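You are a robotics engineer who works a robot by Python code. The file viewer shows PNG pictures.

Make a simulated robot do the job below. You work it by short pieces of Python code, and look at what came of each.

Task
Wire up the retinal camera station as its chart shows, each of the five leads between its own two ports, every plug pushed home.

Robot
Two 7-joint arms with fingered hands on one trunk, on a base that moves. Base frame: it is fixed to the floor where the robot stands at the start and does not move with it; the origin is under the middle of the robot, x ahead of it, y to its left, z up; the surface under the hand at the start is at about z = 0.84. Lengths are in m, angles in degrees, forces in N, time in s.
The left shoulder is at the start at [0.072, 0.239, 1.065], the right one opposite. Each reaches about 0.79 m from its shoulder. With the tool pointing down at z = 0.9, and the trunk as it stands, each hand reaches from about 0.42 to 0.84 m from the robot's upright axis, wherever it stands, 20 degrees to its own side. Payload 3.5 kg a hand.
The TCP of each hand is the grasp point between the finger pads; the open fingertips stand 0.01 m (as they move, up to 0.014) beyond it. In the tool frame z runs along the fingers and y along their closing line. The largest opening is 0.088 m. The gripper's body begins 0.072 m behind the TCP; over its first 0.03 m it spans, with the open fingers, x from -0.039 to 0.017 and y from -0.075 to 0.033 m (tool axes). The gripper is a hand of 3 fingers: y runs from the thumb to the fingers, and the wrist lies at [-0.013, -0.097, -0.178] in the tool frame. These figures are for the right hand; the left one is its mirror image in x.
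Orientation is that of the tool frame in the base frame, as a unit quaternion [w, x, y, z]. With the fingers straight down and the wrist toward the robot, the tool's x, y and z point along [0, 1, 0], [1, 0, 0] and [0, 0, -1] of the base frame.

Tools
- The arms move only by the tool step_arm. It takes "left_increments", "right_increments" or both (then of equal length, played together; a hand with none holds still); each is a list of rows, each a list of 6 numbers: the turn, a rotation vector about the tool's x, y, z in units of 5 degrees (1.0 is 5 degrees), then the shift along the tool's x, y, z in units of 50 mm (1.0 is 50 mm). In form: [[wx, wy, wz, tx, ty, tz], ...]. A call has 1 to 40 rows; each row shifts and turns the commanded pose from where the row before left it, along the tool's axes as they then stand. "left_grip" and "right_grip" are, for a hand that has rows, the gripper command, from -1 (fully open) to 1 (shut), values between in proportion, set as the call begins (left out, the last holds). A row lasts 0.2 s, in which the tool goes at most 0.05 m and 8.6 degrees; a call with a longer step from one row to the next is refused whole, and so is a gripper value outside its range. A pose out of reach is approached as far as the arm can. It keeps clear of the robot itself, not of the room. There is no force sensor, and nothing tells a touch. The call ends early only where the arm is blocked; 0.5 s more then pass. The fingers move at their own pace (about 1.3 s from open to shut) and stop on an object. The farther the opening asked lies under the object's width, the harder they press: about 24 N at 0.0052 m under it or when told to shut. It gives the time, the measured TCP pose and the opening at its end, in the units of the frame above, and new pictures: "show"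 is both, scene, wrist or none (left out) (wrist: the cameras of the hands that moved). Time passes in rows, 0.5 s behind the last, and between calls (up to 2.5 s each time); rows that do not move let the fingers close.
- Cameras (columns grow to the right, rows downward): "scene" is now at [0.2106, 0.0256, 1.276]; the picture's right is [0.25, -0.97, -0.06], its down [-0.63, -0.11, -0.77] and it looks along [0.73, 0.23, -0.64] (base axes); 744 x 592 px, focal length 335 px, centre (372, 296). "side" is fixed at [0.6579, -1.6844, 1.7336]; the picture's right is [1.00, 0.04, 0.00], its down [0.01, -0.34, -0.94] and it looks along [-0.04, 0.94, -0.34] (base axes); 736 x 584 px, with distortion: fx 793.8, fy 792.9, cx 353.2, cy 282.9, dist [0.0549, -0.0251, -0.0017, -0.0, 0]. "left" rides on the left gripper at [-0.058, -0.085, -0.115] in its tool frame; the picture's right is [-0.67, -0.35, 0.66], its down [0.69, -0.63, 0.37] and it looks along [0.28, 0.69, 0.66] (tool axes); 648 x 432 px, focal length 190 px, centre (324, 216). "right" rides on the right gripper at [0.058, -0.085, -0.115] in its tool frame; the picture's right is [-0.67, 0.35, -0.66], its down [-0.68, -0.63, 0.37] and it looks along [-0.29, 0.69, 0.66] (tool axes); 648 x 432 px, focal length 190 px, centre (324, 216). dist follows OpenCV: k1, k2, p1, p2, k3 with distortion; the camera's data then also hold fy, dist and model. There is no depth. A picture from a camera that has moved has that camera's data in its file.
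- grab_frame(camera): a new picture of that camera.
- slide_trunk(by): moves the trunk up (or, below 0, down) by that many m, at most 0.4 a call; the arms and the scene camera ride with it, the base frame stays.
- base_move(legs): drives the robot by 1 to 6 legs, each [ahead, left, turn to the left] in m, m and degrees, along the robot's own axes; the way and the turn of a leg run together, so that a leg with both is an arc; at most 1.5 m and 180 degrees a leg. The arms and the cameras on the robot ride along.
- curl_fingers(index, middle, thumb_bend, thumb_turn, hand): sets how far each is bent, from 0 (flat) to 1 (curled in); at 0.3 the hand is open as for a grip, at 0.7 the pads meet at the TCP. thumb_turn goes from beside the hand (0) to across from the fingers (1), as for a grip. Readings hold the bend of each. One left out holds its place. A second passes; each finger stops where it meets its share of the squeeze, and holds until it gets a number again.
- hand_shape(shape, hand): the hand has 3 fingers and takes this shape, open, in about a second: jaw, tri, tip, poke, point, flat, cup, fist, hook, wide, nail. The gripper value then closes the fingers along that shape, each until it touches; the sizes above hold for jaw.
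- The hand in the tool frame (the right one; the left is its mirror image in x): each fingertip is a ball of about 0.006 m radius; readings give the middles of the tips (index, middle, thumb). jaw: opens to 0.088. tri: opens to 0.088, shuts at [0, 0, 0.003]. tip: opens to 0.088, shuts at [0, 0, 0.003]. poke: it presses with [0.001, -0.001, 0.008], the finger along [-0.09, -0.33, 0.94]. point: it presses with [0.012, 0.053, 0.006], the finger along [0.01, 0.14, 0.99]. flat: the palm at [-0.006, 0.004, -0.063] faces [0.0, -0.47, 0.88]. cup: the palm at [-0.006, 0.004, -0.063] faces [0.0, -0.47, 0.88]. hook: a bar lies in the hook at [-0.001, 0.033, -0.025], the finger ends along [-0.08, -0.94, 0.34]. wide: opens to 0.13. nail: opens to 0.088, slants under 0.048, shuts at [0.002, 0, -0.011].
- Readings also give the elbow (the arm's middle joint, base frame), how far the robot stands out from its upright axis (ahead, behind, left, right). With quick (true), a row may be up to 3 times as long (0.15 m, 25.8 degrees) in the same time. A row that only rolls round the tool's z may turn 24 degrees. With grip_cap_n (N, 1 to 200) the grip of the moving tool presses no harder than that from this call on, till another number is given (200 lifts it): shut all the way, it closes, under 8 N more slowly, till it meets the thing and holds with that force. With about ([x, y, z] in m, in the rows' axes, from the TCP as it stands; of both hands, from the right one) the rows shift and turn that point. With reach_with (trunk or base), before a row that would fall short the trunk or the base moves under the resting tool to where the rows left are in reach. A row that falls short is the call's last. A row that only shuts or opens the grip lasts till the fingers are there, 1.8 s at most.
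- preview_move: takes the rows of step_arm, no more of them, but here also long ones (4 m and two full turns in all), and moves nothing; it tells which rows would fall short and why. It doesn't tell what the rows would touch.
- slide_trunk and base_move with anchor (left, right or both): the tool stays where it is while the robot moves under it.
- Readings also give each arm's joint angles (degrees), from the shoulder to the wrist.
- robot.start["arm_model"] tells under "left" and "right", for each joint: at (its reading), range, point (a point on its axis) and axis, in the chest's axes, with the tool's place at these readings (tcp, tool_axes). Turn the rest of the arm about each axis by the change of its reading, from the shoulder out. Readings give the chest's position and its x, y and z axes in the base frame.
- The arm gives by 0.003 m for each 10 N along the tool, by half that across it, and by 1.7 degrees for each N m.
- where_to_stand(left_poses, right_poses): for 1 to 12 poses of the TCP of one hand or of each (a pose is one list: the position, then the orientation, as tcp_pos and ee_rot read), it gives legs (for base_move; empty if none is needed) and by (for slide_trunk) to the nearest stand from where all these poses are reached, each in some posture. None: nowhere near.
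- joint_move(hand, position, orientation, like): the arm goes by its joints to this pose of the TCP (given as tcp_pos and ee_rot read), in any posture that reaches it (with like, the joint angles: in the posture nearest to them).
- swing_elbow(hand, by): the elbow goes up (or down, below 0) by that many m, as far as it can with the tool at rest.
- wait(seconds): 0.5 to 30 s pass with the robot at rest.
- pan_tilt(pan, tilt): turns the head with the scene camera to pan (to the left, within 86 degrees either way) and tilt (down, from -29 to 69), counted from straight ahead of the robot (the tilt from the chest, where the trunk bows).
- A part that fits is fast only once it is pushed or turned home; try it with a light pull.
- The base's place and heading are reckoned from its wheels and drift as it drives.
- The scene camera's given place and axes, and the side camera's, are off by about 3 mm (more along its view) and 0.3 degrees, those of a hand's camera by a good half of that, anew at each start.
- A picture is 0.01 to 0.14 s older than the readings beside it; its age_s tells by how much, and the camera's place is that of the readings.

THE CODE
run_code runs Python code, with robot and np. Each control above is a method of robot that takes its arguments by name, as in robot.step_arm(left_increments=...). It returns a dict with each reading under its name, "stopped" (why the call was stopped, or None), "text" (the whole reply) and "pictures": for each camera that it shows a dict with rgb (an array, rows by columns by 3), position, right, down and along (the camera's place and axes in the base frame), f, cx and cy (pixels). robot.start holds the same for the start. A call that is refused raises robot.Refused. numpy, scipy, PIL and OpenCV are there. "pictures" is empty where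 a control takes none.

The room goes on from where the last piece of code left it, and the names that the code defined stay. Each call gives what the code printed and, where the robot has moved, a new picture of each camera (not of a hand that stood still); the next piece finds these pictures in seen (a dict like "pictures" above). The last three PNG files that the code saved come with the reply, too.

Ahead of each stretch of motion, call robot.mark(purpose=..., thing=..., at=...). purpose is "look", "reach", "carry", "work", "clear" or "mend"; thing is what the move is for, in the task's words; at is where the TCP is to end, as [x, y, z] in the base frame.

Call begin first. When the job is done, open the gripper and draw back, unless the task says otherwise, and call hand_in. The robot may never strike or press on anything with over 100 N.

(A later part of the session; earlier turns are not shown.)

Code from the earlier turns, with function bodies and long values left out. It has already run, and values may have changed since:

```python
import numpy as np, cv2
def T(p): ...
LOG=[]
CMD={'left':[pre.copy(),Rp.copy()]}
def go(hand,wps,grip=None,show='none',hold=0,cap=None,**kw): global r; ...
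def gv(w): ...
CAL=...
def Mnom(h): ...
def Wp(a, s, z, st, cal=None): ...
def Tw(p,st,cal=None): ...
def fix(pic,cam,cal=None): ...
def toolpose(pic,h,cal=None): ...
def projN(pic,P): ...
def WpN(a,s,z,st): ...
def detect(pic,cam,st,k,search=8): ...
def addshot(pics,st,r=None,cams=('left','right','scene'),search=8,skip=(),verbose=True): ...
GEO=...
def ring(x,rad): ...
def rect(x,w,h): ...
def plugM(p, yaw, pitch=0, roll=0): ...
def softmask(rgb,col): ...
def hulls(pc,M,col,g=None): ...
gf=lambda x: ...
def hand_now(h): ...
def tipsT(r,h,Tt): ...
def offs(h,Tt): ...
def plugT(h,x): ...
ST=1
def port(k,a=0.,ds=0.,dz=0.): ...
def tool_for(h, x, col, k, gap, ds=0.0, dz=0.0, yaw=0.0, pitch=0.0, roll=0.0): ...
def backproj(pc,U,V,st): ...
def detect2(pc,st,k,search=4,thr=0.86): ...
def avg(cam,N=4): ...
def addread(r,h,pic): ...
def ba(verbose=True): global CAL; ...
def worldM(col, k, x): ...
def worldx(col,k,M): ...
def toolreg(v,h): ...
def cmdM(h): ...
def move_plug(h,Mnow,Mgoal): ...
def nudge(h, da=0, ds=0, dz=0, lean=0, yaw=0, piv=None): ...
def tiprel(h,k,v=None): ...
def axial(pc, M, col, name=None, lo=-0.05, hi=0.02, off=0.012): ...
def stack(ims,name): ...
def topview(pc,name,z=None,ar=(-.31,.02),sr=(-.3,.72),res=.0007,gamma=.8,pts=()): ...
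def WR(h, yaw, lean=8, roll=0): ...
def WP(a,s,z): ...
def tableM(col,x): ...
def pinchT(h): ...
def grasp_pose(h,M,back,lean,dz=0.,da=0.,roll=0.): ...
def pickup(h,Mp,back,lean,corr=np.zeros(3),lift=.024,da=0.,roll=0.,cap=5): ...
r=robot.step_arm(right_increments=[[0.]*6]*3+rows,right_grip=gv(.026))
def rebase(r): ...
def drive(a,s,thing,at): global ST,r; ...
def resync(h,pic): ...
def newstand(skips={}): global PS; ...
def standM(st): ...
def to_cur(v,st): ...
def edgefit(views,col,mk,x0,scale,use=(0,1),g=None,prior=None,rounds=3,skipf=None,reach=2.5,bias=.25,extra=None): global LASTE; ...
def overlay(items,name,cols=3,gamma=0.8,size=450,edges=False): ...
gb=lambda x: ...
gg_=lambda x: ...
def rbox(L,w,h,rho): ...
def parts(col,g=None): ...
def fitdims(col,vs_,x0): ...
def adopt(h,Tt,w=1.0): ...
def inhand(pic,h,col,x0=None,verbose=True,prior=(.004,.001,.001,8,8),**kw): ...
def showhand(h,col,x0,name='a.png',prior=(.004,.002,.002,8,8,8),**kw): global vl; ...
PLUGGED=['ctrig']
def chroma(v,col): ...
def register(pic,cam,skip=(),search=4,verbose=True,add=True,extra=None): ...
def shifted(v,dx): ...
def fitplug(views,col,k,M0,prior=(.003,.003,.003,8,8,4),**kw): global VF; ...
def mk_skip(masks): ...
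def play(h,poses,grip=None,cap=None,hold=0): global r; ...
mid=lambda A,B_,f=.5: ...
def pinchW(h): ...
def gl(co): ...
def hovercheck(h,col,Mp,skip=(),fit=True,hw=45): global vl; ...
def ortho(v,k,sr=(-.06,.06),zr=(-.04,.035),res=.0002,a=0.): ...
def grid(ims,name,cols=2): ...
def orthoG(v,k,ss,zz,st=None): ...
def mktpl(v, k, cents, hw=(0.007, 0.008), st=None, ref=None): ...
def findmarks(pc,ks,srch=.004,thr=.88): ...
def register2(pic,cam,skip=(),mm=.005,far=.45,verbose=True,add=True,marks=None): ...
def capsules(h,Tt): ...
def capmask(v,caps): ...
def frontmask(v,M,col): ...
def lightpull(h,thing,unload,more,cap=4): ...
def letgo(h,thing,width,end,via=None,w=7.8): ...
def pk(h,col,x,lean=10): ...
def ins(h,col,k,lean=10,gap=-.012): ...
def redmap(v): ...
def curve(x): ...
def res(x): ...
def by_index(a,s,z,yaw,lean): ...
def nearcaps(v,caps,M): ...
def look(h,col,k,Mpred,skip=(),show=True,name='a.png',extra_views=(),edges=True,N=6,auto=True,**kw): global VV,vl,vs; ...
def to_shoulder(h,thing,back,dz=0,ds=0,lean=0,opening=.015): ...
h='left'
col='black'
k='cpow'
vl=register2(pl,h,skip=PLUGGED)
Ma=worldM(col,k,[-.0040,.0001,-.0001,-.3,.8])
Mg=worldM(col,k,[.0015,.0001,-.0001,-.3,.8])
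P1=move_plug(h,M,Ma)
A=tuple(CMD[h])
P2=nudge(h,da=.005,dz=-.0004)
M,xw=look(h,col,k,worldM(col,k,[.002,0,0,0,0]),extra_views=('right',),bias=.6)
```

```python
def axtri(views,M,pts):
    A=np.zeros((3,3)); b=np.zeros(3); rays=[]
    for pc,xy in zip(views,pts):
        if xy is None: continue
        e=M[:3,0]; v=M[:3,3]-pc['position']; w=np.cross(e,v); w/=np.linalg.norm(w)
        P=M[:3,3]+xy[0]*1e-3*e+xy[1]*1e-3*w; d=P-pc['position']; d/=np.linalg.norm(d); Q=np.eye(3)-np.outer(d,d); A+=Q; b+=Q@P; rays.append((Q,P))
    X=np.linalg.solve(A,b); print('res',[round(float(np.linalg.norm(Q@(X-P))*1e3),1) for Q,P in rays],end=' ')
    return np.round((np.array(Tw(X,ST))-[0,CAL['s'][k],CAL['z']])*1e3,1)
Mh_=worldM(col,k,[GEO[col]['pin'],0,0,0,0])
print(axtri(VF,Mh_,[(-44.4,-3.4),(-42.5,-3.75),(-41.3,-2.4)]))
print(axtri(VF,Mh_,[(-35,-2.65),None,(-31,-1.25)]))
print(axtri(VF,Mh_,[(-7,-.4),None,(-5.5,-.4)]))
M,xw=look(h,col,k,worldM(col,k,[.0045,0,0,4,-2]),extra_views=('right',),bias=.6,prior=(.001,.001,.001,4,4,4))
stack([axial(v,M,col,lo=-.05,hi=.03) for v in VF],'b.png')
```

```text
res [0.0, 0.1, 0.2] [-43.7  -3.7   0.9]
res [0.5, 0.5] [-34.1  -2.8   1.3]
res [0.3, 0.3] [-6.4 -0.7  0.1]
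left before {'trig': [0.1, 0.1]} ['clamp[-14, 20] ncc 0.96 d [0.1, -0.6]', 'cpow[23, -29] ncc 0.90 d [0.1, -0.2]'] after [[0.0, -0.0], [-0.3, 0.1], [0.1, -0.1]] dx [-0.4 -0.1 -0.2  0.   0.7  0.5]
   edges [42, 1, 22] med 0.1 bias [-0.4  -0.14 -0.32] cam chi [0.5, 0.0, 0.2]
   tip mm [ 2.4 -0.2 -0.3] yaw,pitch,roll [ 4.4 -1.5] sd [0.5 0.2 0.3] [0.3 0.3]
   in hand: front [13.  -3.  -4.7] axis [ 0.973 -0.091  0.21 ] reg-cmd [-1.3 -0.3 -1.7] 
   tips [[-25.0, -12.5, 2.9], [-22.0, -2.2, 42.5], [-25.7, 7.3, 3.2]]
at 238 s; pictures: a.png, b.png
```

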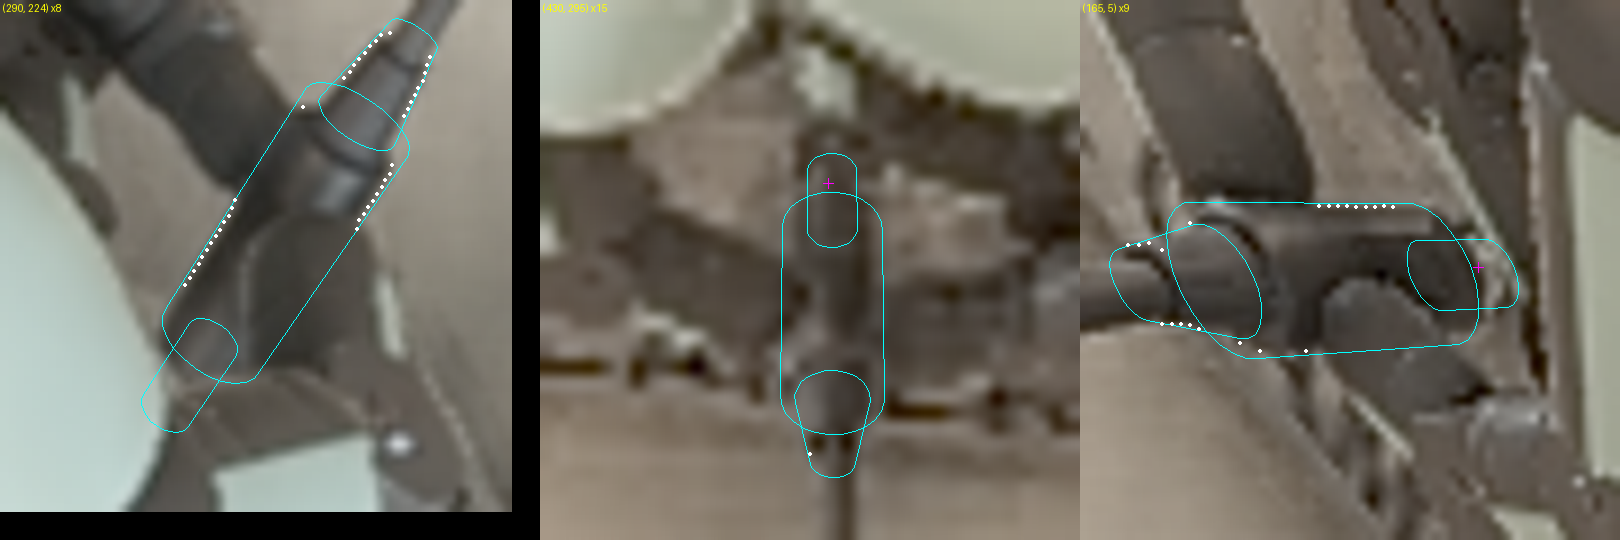

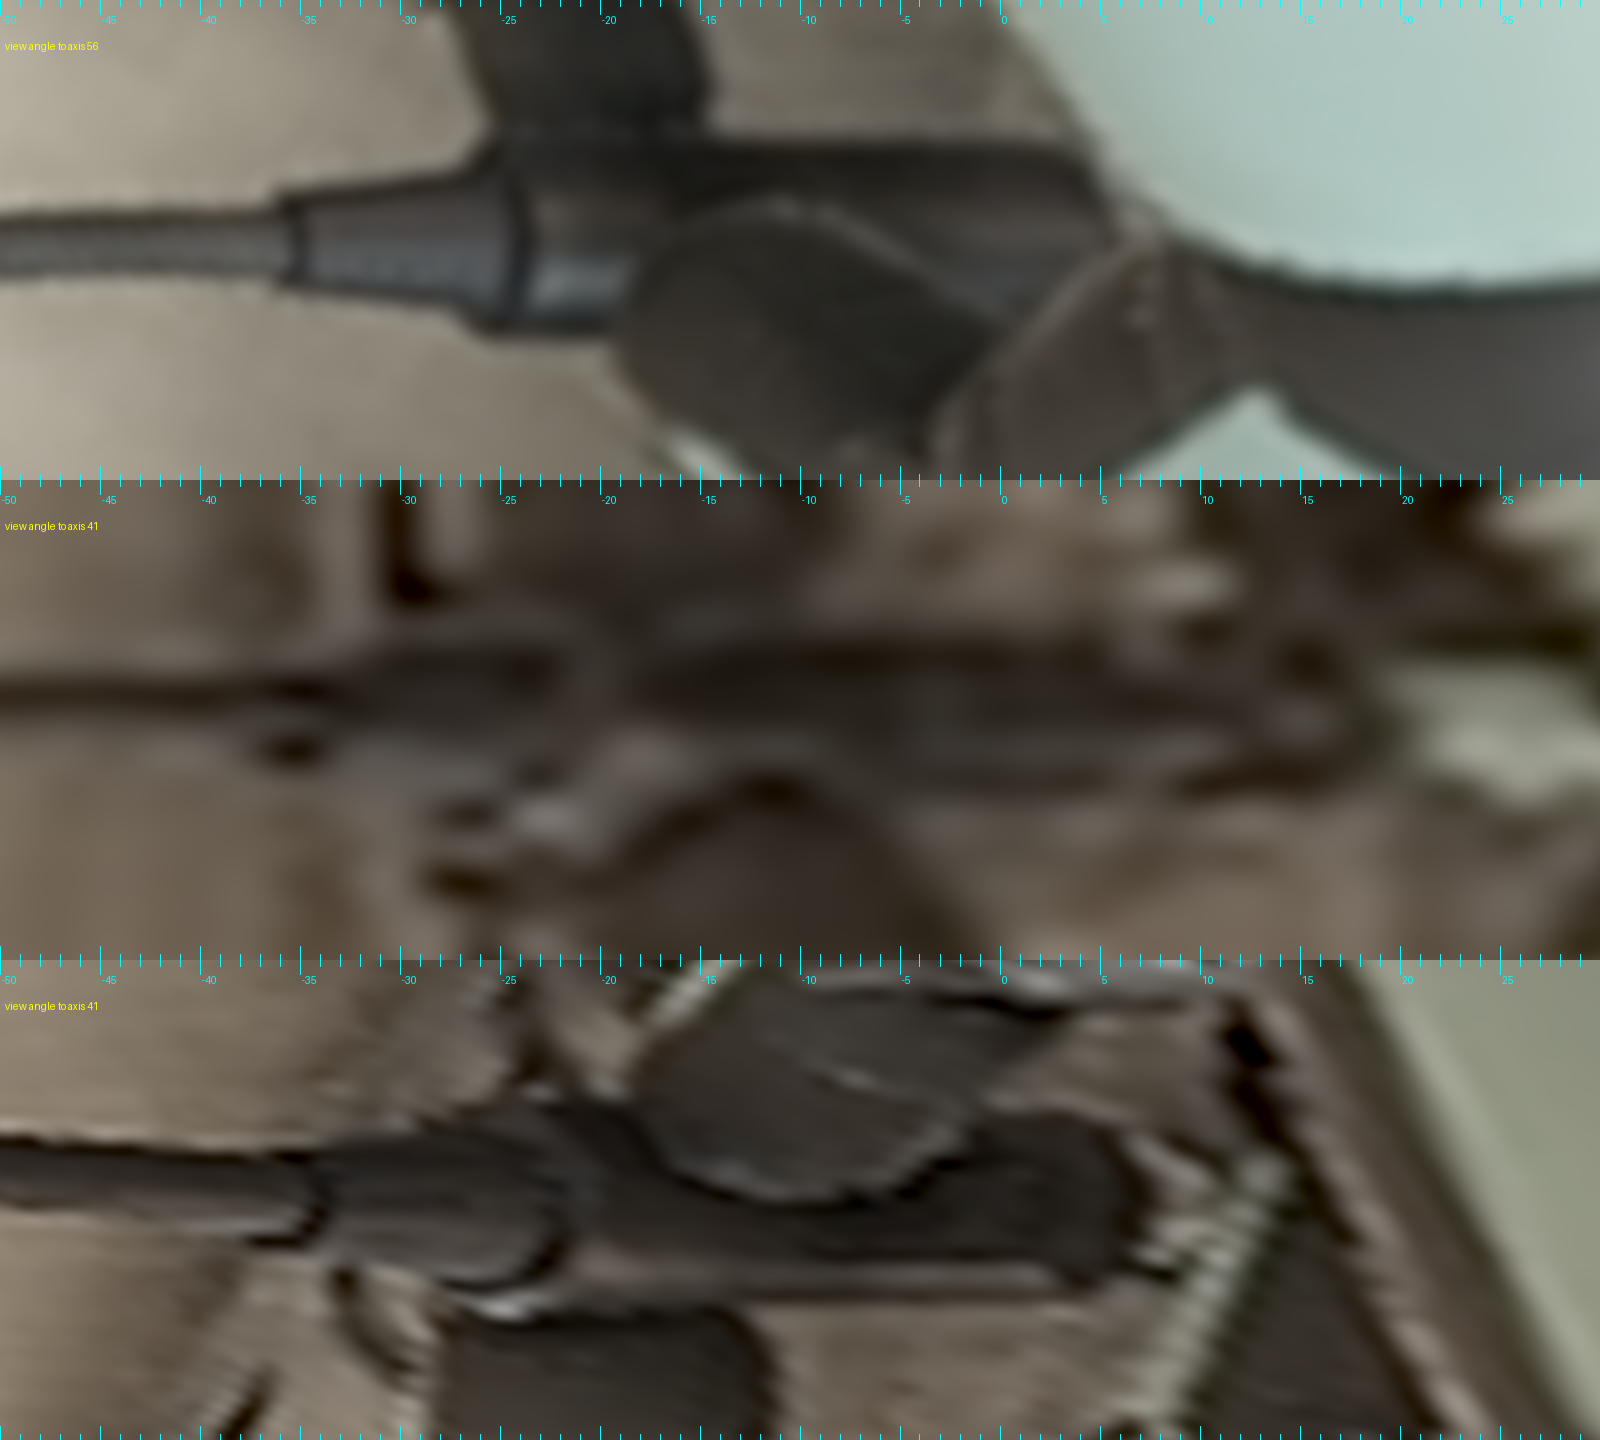

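```python
print(list(LOG[-1].keys()))
for L_ in LOG:
    try:
        tt=L_.get('time',L_.get('t'))
        print(round(tt,1), 'L',np.round(np.array(T(L_['left_tcp_pos']))*1e3).astype(int),round(L_['left_opening']*1e3,1) if 'left_opening' in L_ else '', 'R',np.round(np.array(T(L_['right_tcp_pos']))*1e3).astype(int),round(L_['right_opening']*1e3,1) if 'right_opening' in L_ else '')
    except Exception as e: print(e); break
```

```text
['stopped', 'text', 'clock', 'left_tcp_pos', 'left_ee_rot', 'left_grip_width', 'left_shape', 'left_bend', 'left_fingertips', 'left_joint angles', 'left_elbow', 'right_tcp_pos', 'right_ee_rot', 'right_grip_width', 'right_shape', 'right_bend', 'right_fingertips', 'right_joint angles', 'right_elbow', "left joints allow a turn about the tool's z of", 'trunk travel left (down, up)', 'robot x, y, heading', 'stands out', 'chest position', 'chest axes', 'head pan, tilt', 'pictures']
type NoneType doesn't define __round__ method
at 238 s; pictures: none, as the robot has not moved
```

```python
for L_ in LOG:
    print(L_['clock'], 'L',np.round(np.array(T(L_['left_tcp_pos']))*1e3).astype(int),round(L_['left_grip_width']*1e3,1),L_['left_shape'], ' R',np.round(np.array(T(L_['right_tcp_pos']))*1e3).astype(int),round(L_['right_grip_width']*1e3,1))
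```

```text
10.7 L [-58 343 884] 21.6 nail  R [-190  445 1310] 87.8
13.4 L [-69 345 885] 20.3 fingers  R [-190  444 1310] 87.8
15.9 L [-53 344 869] 22.2 jaw  R [-190  444 1310] 87.8
17.4 L [-53 345 852] 22.2 jaw  R [-192  445 1310] 87.8
18.7 L [-53 345 853] 0.1 jaw  R [-191  445 1310] 87.8
22.8 L [-73 346 878] 34.3 jaw  R [-190  445 1309] 87.8
26.1 L [-56 344 856] 20.2 nail  R [-190  445 1309] 87.8
27.6 L [-58 346 836] 20.3 nail  R [-190  446 1310] 87.8
28.7 L [-58 346 836] 8.6 nail  R [-190  445 1309] 87.8
30.0 L [-57 346 869] 5.2 nail  R [-190  445 1309] 87.8
34.7 L [-63 581 874] 3.7 nail  R [-190  447 1308] 87.8
36.3 L [-40 577 875] 3.8 nail  R [-190  447 1308] 87.8
37.5 L [-30 579 874] 3.8 nail  R [-190  446 1310] 87.8
38.4 L [-25 577 876] 3.0 nail  R [-191  446 1310] 87.8
43.5 L [-41 578 869] 15.6 nail  R [-190  446 1310] 87.8
46.6 L [-30 580 864] 0.0 nail  R [-190  447 1310] 87.8
47.4 L [-27 577 862] 0.0 nail  R [-190  447 1310] 87.8
50.3 L [-38 582 871] 20.6 nail  R [-190  447 1310] 87.8
51.8 L [-38 582 871] 4.0 nail  R [-190  445 1309] 87.8
53.4 L [-33 581 871] 6.1 nail  R [-191  446 1309] 87.8
54.0 L [-30 579 871] 6.1 nail  R [-191  446 1308] 87.8
56.6 L [-23 581 871] 8.3 nail  R [-189  447 1309] 87.8
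57.5 L [-29 581 871] 6.5 nail  R [-189  446 1309] 87.8
70.0 L [-111  595  926] 25.7 nail  R [-68  85 857] 20.6
71.1 L [-111  595  926] 25.7 nail  R [-68  85 836] 20.8
72.6 L [-111  595  926] 25.7 nail  R [-68  85 836] 6.8
73.7 L [-111  596  926] 25.7 nail  R [-69  84 858] 6.5
75.1 L [-111  595  926] 25.7 nail  R [-61  55 869] 6.5
76.6 L [-111  596  926] 25.7 nail  R [-60  56 837] 6.5
85.7 L [-110  158  926] 25.7 nail  R [-80 -56 854] 26.5
86.8 L [-110  158  926] 25.7 nail  R [-76 -60 836] 26.5
88.1 L [-110  158  926] 25.7 nail  R [-76 -60 836] 14.1
89.2 L [-110  159  926] 25.7 nail  R [-75 -59 860] 13.1
92.3 L [-110  158  926] 25.7 nail  R [-46 -12 872] 13.2
93.2 L [-110  158  926] 25.7 nail  R [-31 -11 874] 12.8
95.3 L [-110  159  926] 25.7 nail  R [-26 -11 875] 11.9
96.1 L [-110  159  926] 25.7 nail  R [-25 -11 875] 11.8
97.4 L [-111  158  927] 25.7 nail  R [-19 -10 876] 11.9
98.9 L [-111  160  926] 25.7 nail  R [-39 -12 873] 21.3
100.4 L [-111  160  926] 25.7 nail  R [-39 -12 873] 5.8
101.7 L [-112  158  927] 25.7 nail  R [-32 -10 873] 4.3
103.2 L [-110  159  926] 25.7 nail  R [-37 -11 872] 2.7
105.4 L [-111  159  926] 25.7 nail  R [-57 -20 907] 29.0
109.0 L [-111  159  926] 25.7 nail  R [-164  -32  853] 29.0
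110.0 L [-111  159  926] 25.7 nail  R [-162  -36  836] 29.0
111.1 L [-111  159  926] 25.7 nail  R [-162  -37  837] 17.6
112.3 L [-111  159  926] 25.7 nail  R [-164  -35  861] 16.2
115.6 L [-109  157  926] 25.7 nail  R [ -48 -214  875] 14.7
116.8 L [-109  157  926] 25.7 nail  R [ -30 -211  874] 14.6
117.9 L [-109  157  926] 25.7 nail  R [ -27 -212  873] 14.6
118.6 L [-109  157  926] 25.7 nail  R [ -26 -213  874] 14.6
119.8 L [-111  159  926] 25.7 nail  R [ -21 -210  875] 14.2
120.8 L [-111  159  926] 25.7 nail  R [ -15 -211  874] 14.3
121.3 L [-113  158  927] 25.7 nail  R [ -14 -209  875] 14.3
121.9 L [-111  157  926] 25.7 nail  R [ -16 -210  874] 14.3
123.0 L [-109  159  926] 25.7 nail  R [ -20 -211  873] 14.4
127.8 L [-111  158  926] 25.7 nail  R [-119 -265  931] 29.4
129.4 L [-178   84  853] 29.1 nail  R [-119 -266  931] 29.4
130.7 L [-178   82  837] 29.5 nail  R [-119 -266  931] 29.4
132.0 L [-178   83  837] 16.8 nail  R [-119 -266  931] 29.4
133.0 L [-179   83  859] 15.8 nail  R [-119 -266  931] 29.4
136.3 L [-41 -86 875] 14.0 nail  R [-118 -267  930] 29.4
137.5 L [-32 -84 873] 14.3 nail  R [-118 -267  930] 29.4
138.7 L [-29 -85 873] 14.7 nail  R [-119 -267  930] 29.4
140.6 L [-17 -83 873] 13.9 nail  R [-120 -266  932] 29.4
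141.3 L [-17 -84 874] 14.0 nail  R [-120 -266  932] 29.4
142.0 L [-17 -85 873] 14.0 nail  R [-119 -266  930] 29.4
143.2 L [-22 -82 873] 14.9 nail  R [-119 -266  930] 29.4
148.2 L [-121  131  931] 26.0 nail  R [-118 -265  930] 29.4
153.2 L [-85 583 836] 26.0 nail  R [-146  177  931] 29.4
154.8 L [-136  577  838] 27.0 nail  R [-146  177  931] 29.4
155.9 L [-129  568  837] 27.0 nail  R [-146  177  931] 29.4
156.5 L [-128  567  837] 26.9 nail  R [-147  177  931] 29.4
157.3 L [-129  566  837] 17.4 nail  R [-147  177  931] 29.4
158.2 L [-127  566  859] 13.7 nail  R [-146  177  931] 29.4
162.6 L [-93 308 894] 12.3 nail  R [-145  177  931] 29.4
164.1 L [-38 356 875] 11.9 nail  R [-146  177  931] 29.4
165.4 L [-32 355 873] 11.8 nail  R [-146  177  932] 29.4
167.5 L [-19 356 875] 11.8 nail  R [-147  177  932] 29.4
168.2 L [-18 354 875] 11.8 nail  R [-148  177  931] 29.4
169.1 L [-20 356 874] 11.8 nail  R [-145  177  930] 29.4
170.4 L [-24 355 873] 11.8 nail  R [-144  177  930] 29.4
173.0 L [-61 368 916] 26.6 nail  R [-145  178  930] 29.4
176.0 L [-127  420  856] 20.4 nail  R [-145  177  930] 29.4
177.0 L [-126  421  835] 20.8 nail  R [-145  177  930] 29.4
177.7 L [-125  421  835] 11.8 nail  R [-145  177  930] 29.4
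178.7 L [-127  422  849] 5.5 nail  R [-145  177  930] 29.4
182.7 L [-161  785  947] 5.4 nail  R [-147  178  932] 29.4
186.0 L [-54 662 870] 5.4 nail  R [-147  178  932] 29.4
187.0 L [-43 660 874] 5.4 nail  R [-147  178  932] 29.4
188.2 L [-36 659 872] 5.4 nail  R [-147  178  932] 29.4
189.1 L [-29 659 873] 5.5 nail  R [-147  178  932] 29.4
190.8 L [-43 662 872] 15.8 nail  R [-147  178  932] 29.4
192.3 L [-43 661 870] 3.3 nail  R [-147  178  932] 29.4
193.8 L [-34 660 871] 4.7 nail  R [-147  178  931] 29.4
194.7 L [-34 659 872] 4.5 nail  R [-147  178  932] 29.4
196.1 L [-37 659 872] 3.0 nail  R [-146  178  930] 29.4
201.0 L [-128  670  928] 21.3 nail  R [-146  178  930] 29.4
203.3 L [-128  669  928] 21.3 nail  R [-189  409  855] 21.2
204.4 L [-128  670  928] 21.3 nail  R [-191  410  837] 21.2
205.9 L [-128  669  928] 21.3 nail  R [-191  409  837] 6.8
206.9 L [-128  670  928] 21.3 nail  R [-192  407  859] 4.8
209.4 L [-128  670  928] 21.3 nail  R [-48 506 873] 4.7
210.3 L [-128  670  927] 21.3 nail  R [-44 508 874] 5.4
211.4 L [-128  670  927] 21.3 nail  R [-37 506 872] 5.5
212.7 L [-128  670  928] 21.3 nail  R [-31 507 874] 4.8
215.1 L [-128  670  927] 21.3 nail  R [-44 508 871] 15.4
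216.6 L [-128  670  928] 21.3 nail  R [-44 508 871] 3.1
218.1 L [-131  670  928] 21.3 nail  R [-34 506 873] 2.6
219.6 L [-127  669  927] 21.3 nail  R [-38 506 873] 2.2
225.0 L [-128  669  928] 21.3 nail  R [-124  231  929] 20.8
228.6 L [-207  344  855] 21.3 nail  R [-124  229  928] 20.8
229.7 L [-208  346  836] 22.4 nail  R [-125  229  928] 20.8
230.4 L [-208  345  836] 14.6 nail  R [-125  228  928] 20.8
231.6 L [-207  343  859] 7.1 nail  R [-124  228  928] 20.8
234.7 L [-45 429 871] 6.1 nail  R [-125  229  928] 20.8
235.6 L [-35 431 872] 5.7 nail  R [-124  229  928] 20.8
236.7 L [-31 429 874] 5.8 nail  R [-125  229  928] 20.8
238.0 L [-27 427 873] 5.7 nail  R [-125  229  928] 20.8
at 238 s; pictures: none, as the robot has not moved
```

```python
A=tuple(CMD[h]); Bk=nudge(h,da=-.0155,dz=-.0042,ds=.0018,piv=pinchW(h))
robot.mark(purpose='work',thing='black lead plug in the camera power port',at=[float(x) for x in Bk[0]])
play(h,[(A[0]+f*(Bk[0]-A[0]),A[1]) for f in (.04,.06,.1,.4,.8,1)],grip=gv(.0125),cap=12)
def peek(h,col,k,cams,name='b.png',lo=-.06,hi=.015):
    global VF,vl,Mh_
    sk=(k,)+tuple(PLUGGED); VF=[]
    for c in cams:
        p_=avg(c,4)
        if c==h: addread(r,h,p_)
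        VF.append(register2(p_,c,skip=sk,verbose=False))
    vl=VF[0]; Mh_=worldM(col,k,[GEO[col]['pin'],0,0,0,0])
    stack([axial(v,Mh_,col,lo=lo,hi=hi) for v in VF],name)
    Tt=toolreg(vl,h); print('tips',np.round(tiprel(h,k)*1e3,1).tolist(),'reg-cmd',np.round((T(Tt[:3,3])-T(CMD[h][0]))*1e3,1))
peek(h,col,k,('left','scene','right'))
```

```text
left t 240.2 stop None tcp [-0.0381  0.43    0.8701] err mm [ 1.4  0.3 -2.1] rot err [ 0.27 -0.46  0.  ] w 0.0131 
   q [90.4, 41.0, -64.5, 73.9, 120.3, -69.0, -29.3] elbow [-0.266  0.729  1.041] 
   tips [[-0.0016, 0.0134, -0.0096], [0.0065, -0.0034, -0.0396], [-0.0015, -0.013, -0.0112]] bend [0.72, 0.93, 0.5, 1.0]
tips [[-36.8, -14.4, -2.0], [-34.2, 2.1, 29.1], [-36.7, 12.0, -0.2]] reg-cmd [ 0.4  0.7 -1.4]
at 240 s; pictures: scene, left, side, b.png
```

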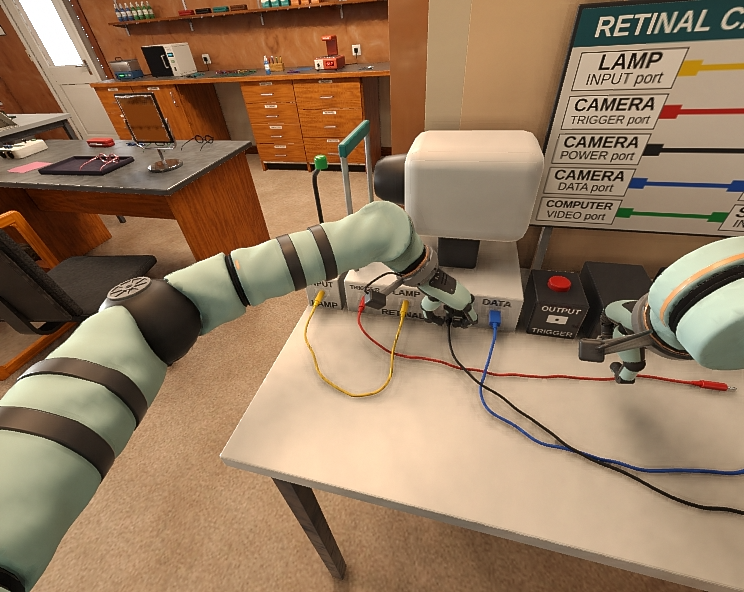

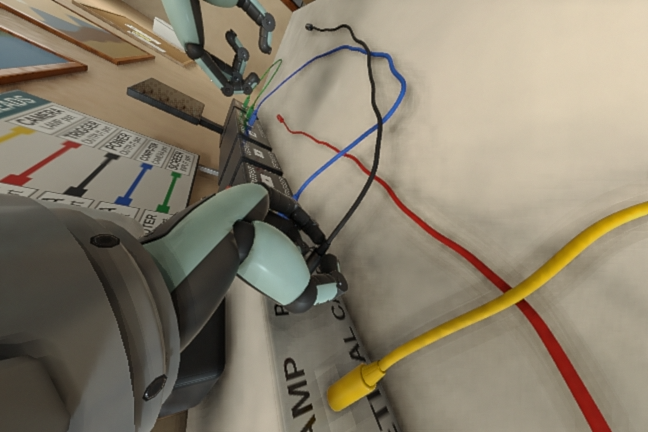

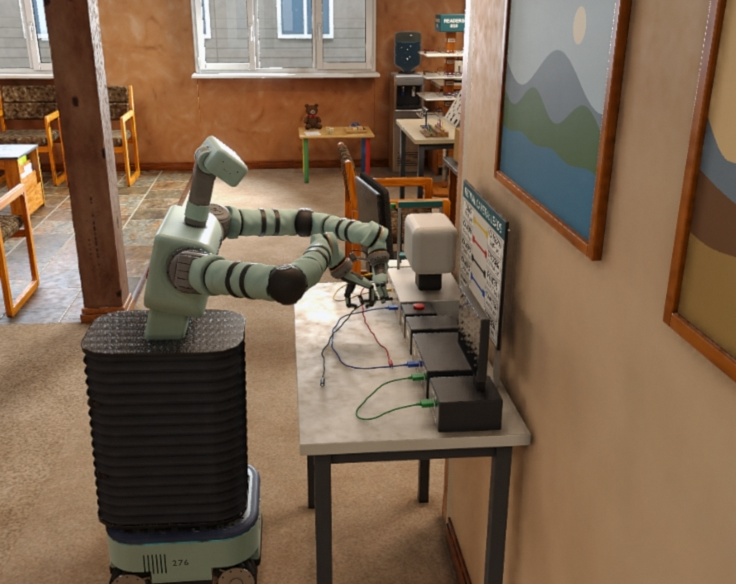

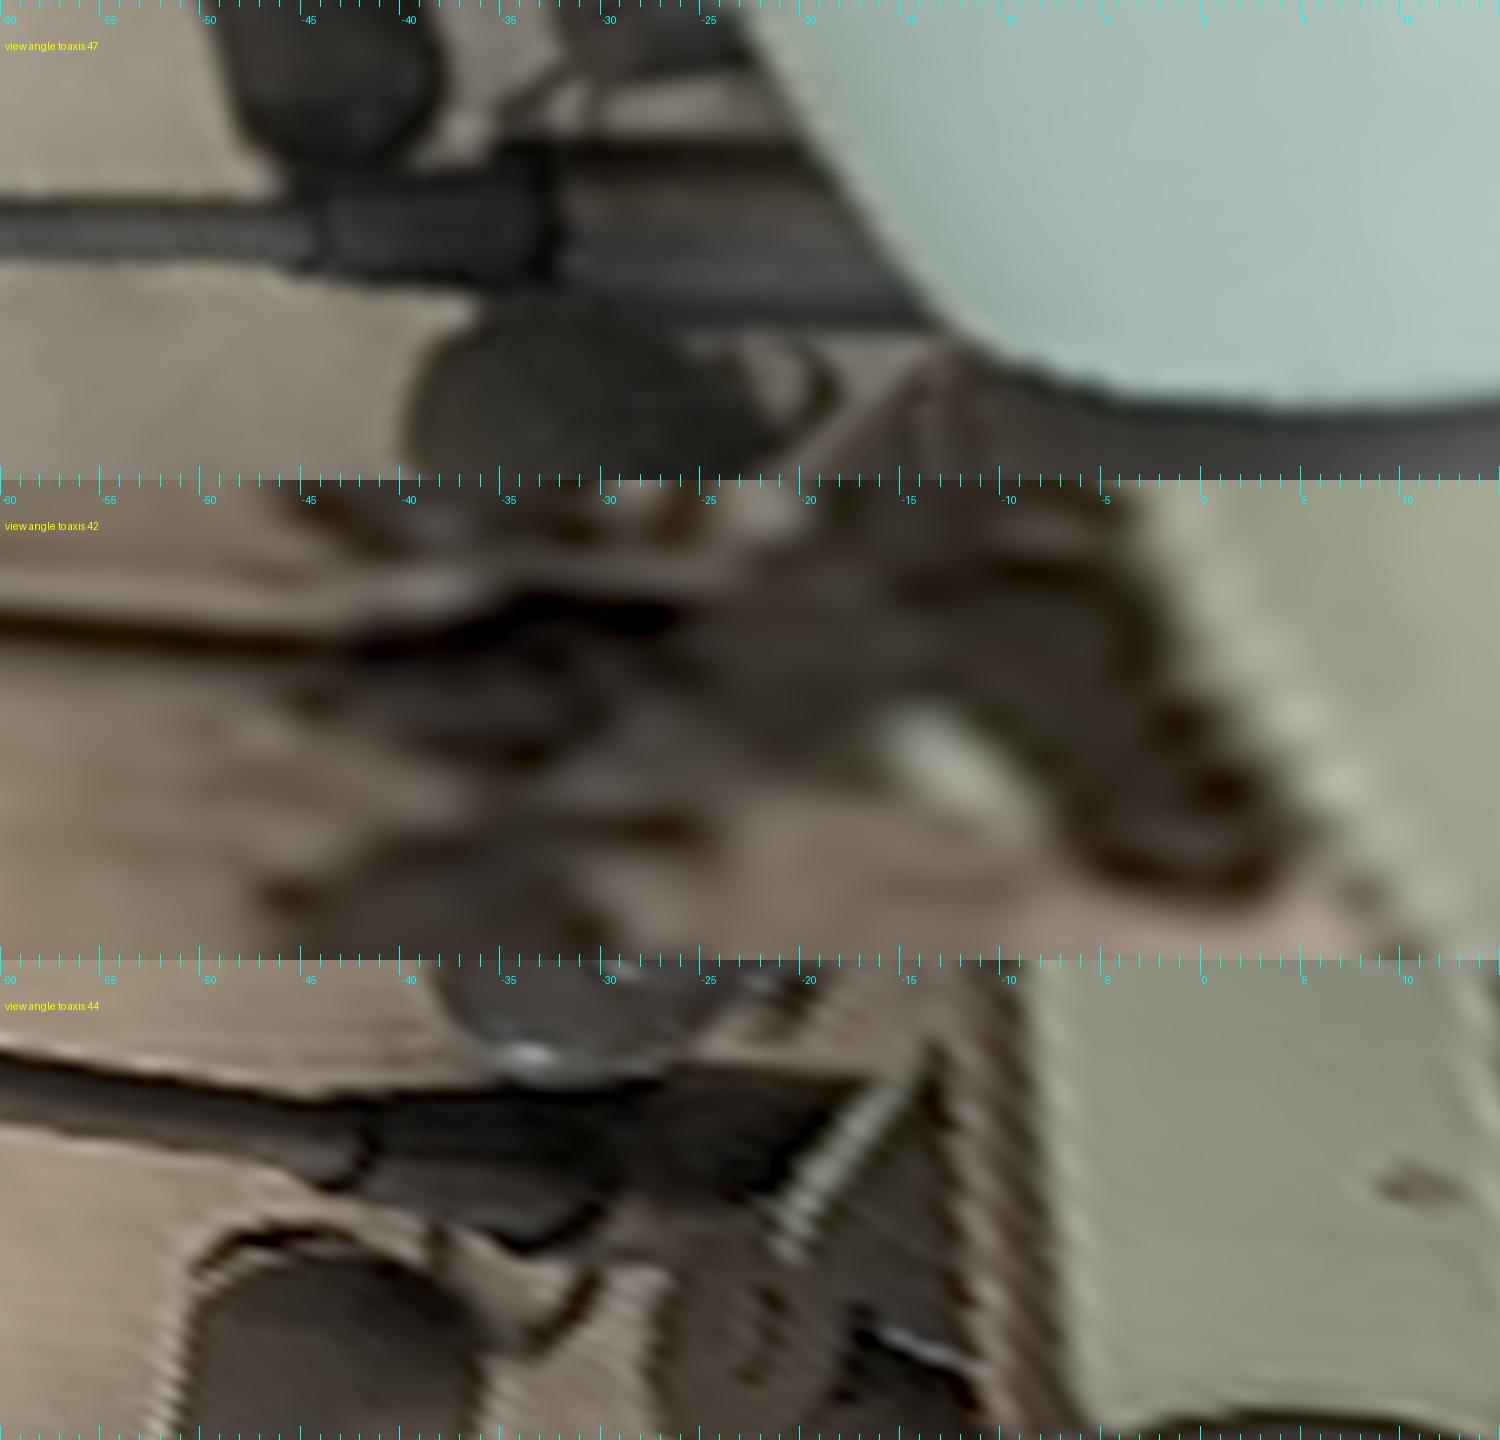

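```python
e1=axtri(VF,Mh_,[(-45.2,-.5),(-44.3,-2.3),(-43.5,-2.7)]); print(e1)
print(axtri(VF,Mh_,[(-35,-.3),(-33,-1.5),(-33,-1.7)]))
tp=tiprel(h,k)[[0,2]].mean(0)*1e3; print(tp)
```

```text
res [0.3, 0.5, 0.2] [-43.5  -2.2  -1.4]
res [0.7, 0.7, 0.1] [-33.3  -1.5  -0.7]
[-36.73653802  -1.22401635  -1.12680763]
at 240 s; pictures: none, as the robot has not moved
```

```python
A=tuple(CMD[h]); Bk=nudge(h,da=-.0032,ds=-.0003)
robot.mark(purpose='work',thing='black lead plug in the camera power port',at=[float(x) for x in Bk[0]])
play(h,[mid(A,Bk,.6),Bk])
go(h,None,grip=gv(.0045),hold=2)
peek(h,col,k,('left','scene','right'))
```

```text
left t 240.8 stop None tcp [-0.043   0.4296  0.8715] err mm [-0.3  0.2 -0.7] rot err [ 0.28 -0.57  0.  ] w 0.0131 
   q [90.3, 41.5, -64.6, 75.1, 119.9, -68.7, -28.6] elbow [-0.27   0.733  1.041] 
   tips [[-0.0016, 0.0134, -0.0096], [0.0065, -0.0034, -0.0396], [-0.0015, -0.013, -0.0112]] bend [0.72, 0.93, 0.5, 1.0]
left t 242.5 stop None tcp [-0.043   0.4294  0.8715] err mm [-0.3  0.  -0.7] rot err [ 0.28 -0.68  0.12] w 0.0044 
   q [90.3, 41.4, -64.6, 75.0, 120.0, -68.8, -28.6] elbow [-0.27   0.733  1.041] 
   tips [[-0.0036, 0.0054, -0.0112], [0.0068, -0.0028, -0.0474], [-0.0021, -0.0082, -0.0131]] bend [0.75, 0.99, 0.5, 1.0]
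tips [[-42.9, -6.3, -0.6], [-39.3, 1.6, 36.9], [-41.6, 7.3, 1.6]] reg-cmd [-0.4  1.1 -1.3]
at 243 s; pictures: scene, left, side, b.png
```

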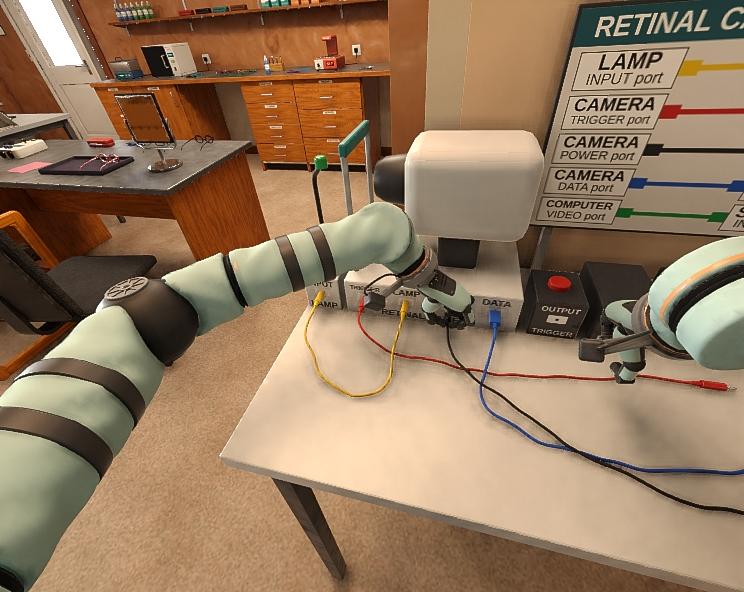

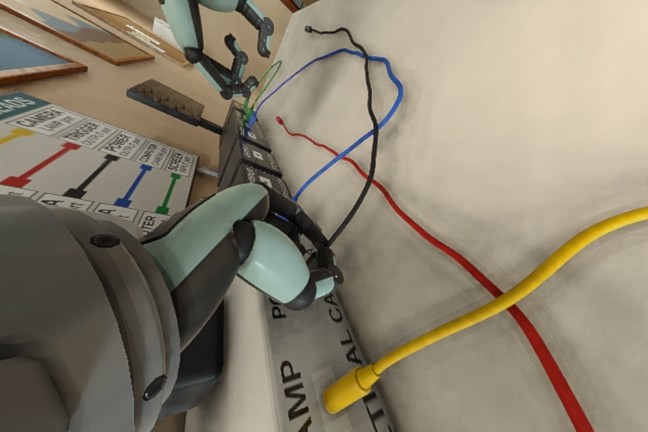

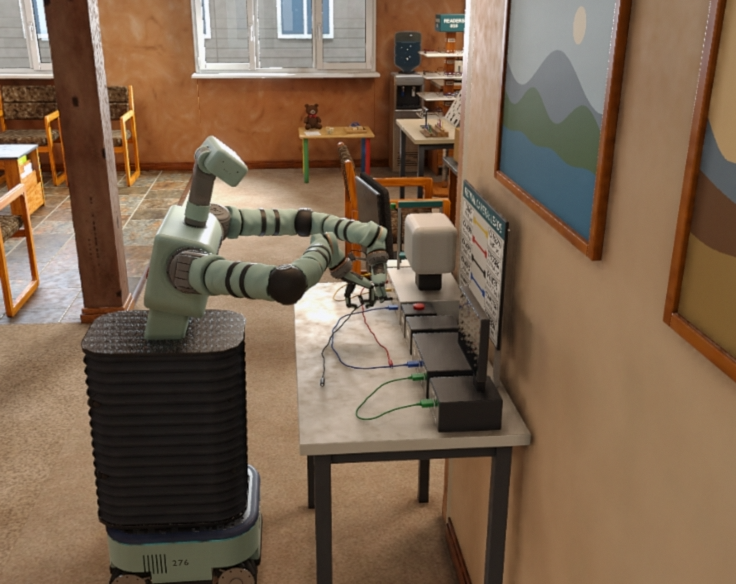

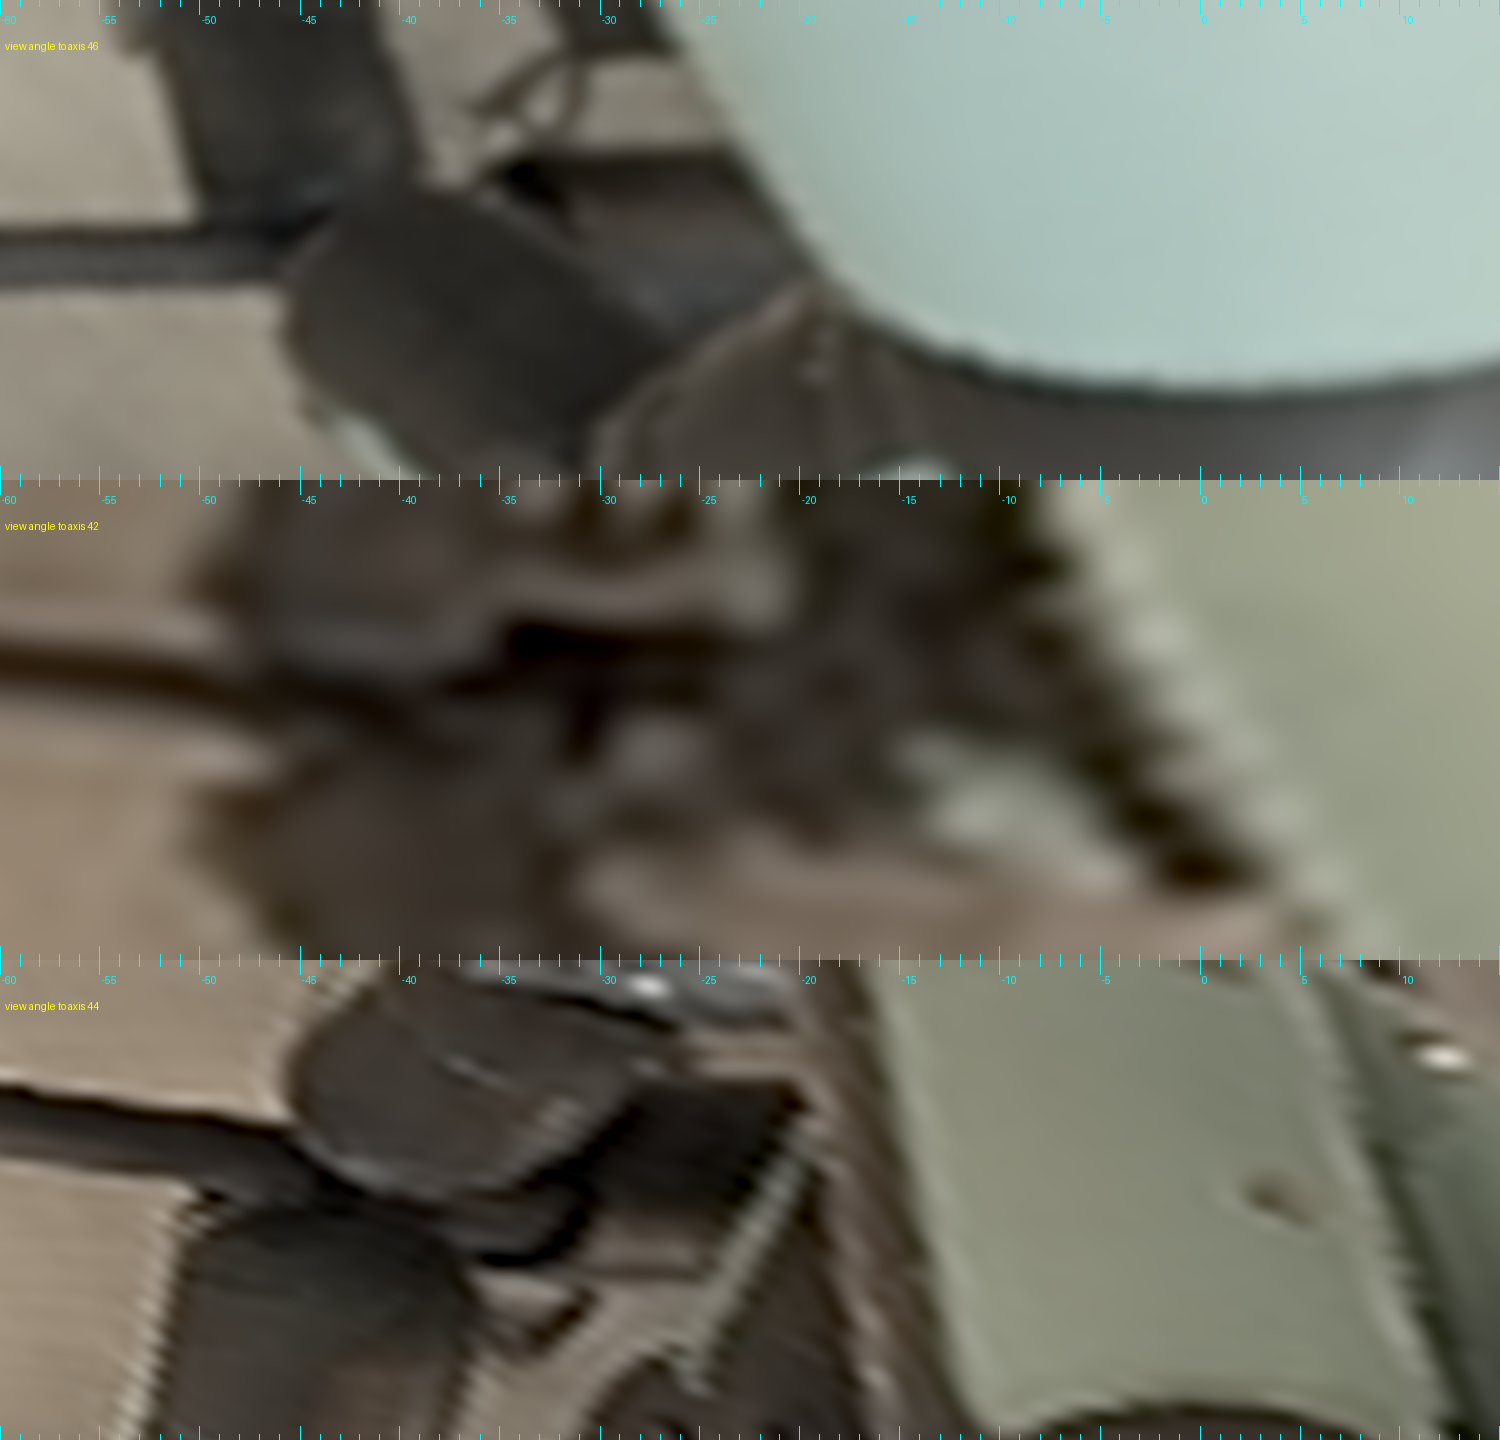

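```python
A=tuple(CMD[h]); P1=nudge(h,da=.003,dz=-.0012,ds=-.0003); P2=nudge(h,da=.014,dz=-.001,ds=-.0003)
robot.mark(purpose='work',thing='black lead plug home in the camera power port',at=[float(x) for x in P2[0]])
play(h,[P1]+[mid(P1,P2,f) for f in (.3,.6,.85,1)],hold=1)
peek(h,col,k,('left','scene','right'))
```

```text
left t 243.9 stop None tcp [-0.0365  0.4272  0.8701] err mm [-7.9 -2.  -1.1] rot err [ 0.45 -0.44  0.59] w 0.0038 
   q [90.4, 39.3, -64.1, 70.6, 121.2, -70.0, -31.2] elbow [-0.268  0.721  1.04 ] 
   tips [[-0.0026, 0.0069, -0.0115], [0.0072, -0.0028, -0.041], [-0.0026, -0.0087, -0.012]] bend [0.75, 0.94, 0.5, 1.0]
tips [[-35.5, -9.6, -1.3], [-31.2, -0.3, 29.6], [-35.3, 6.0, -0.7]] reg-cmd [-7.8 -0.5 -1.4]
at 244 s; pictures: scene, left, side, b.png
```

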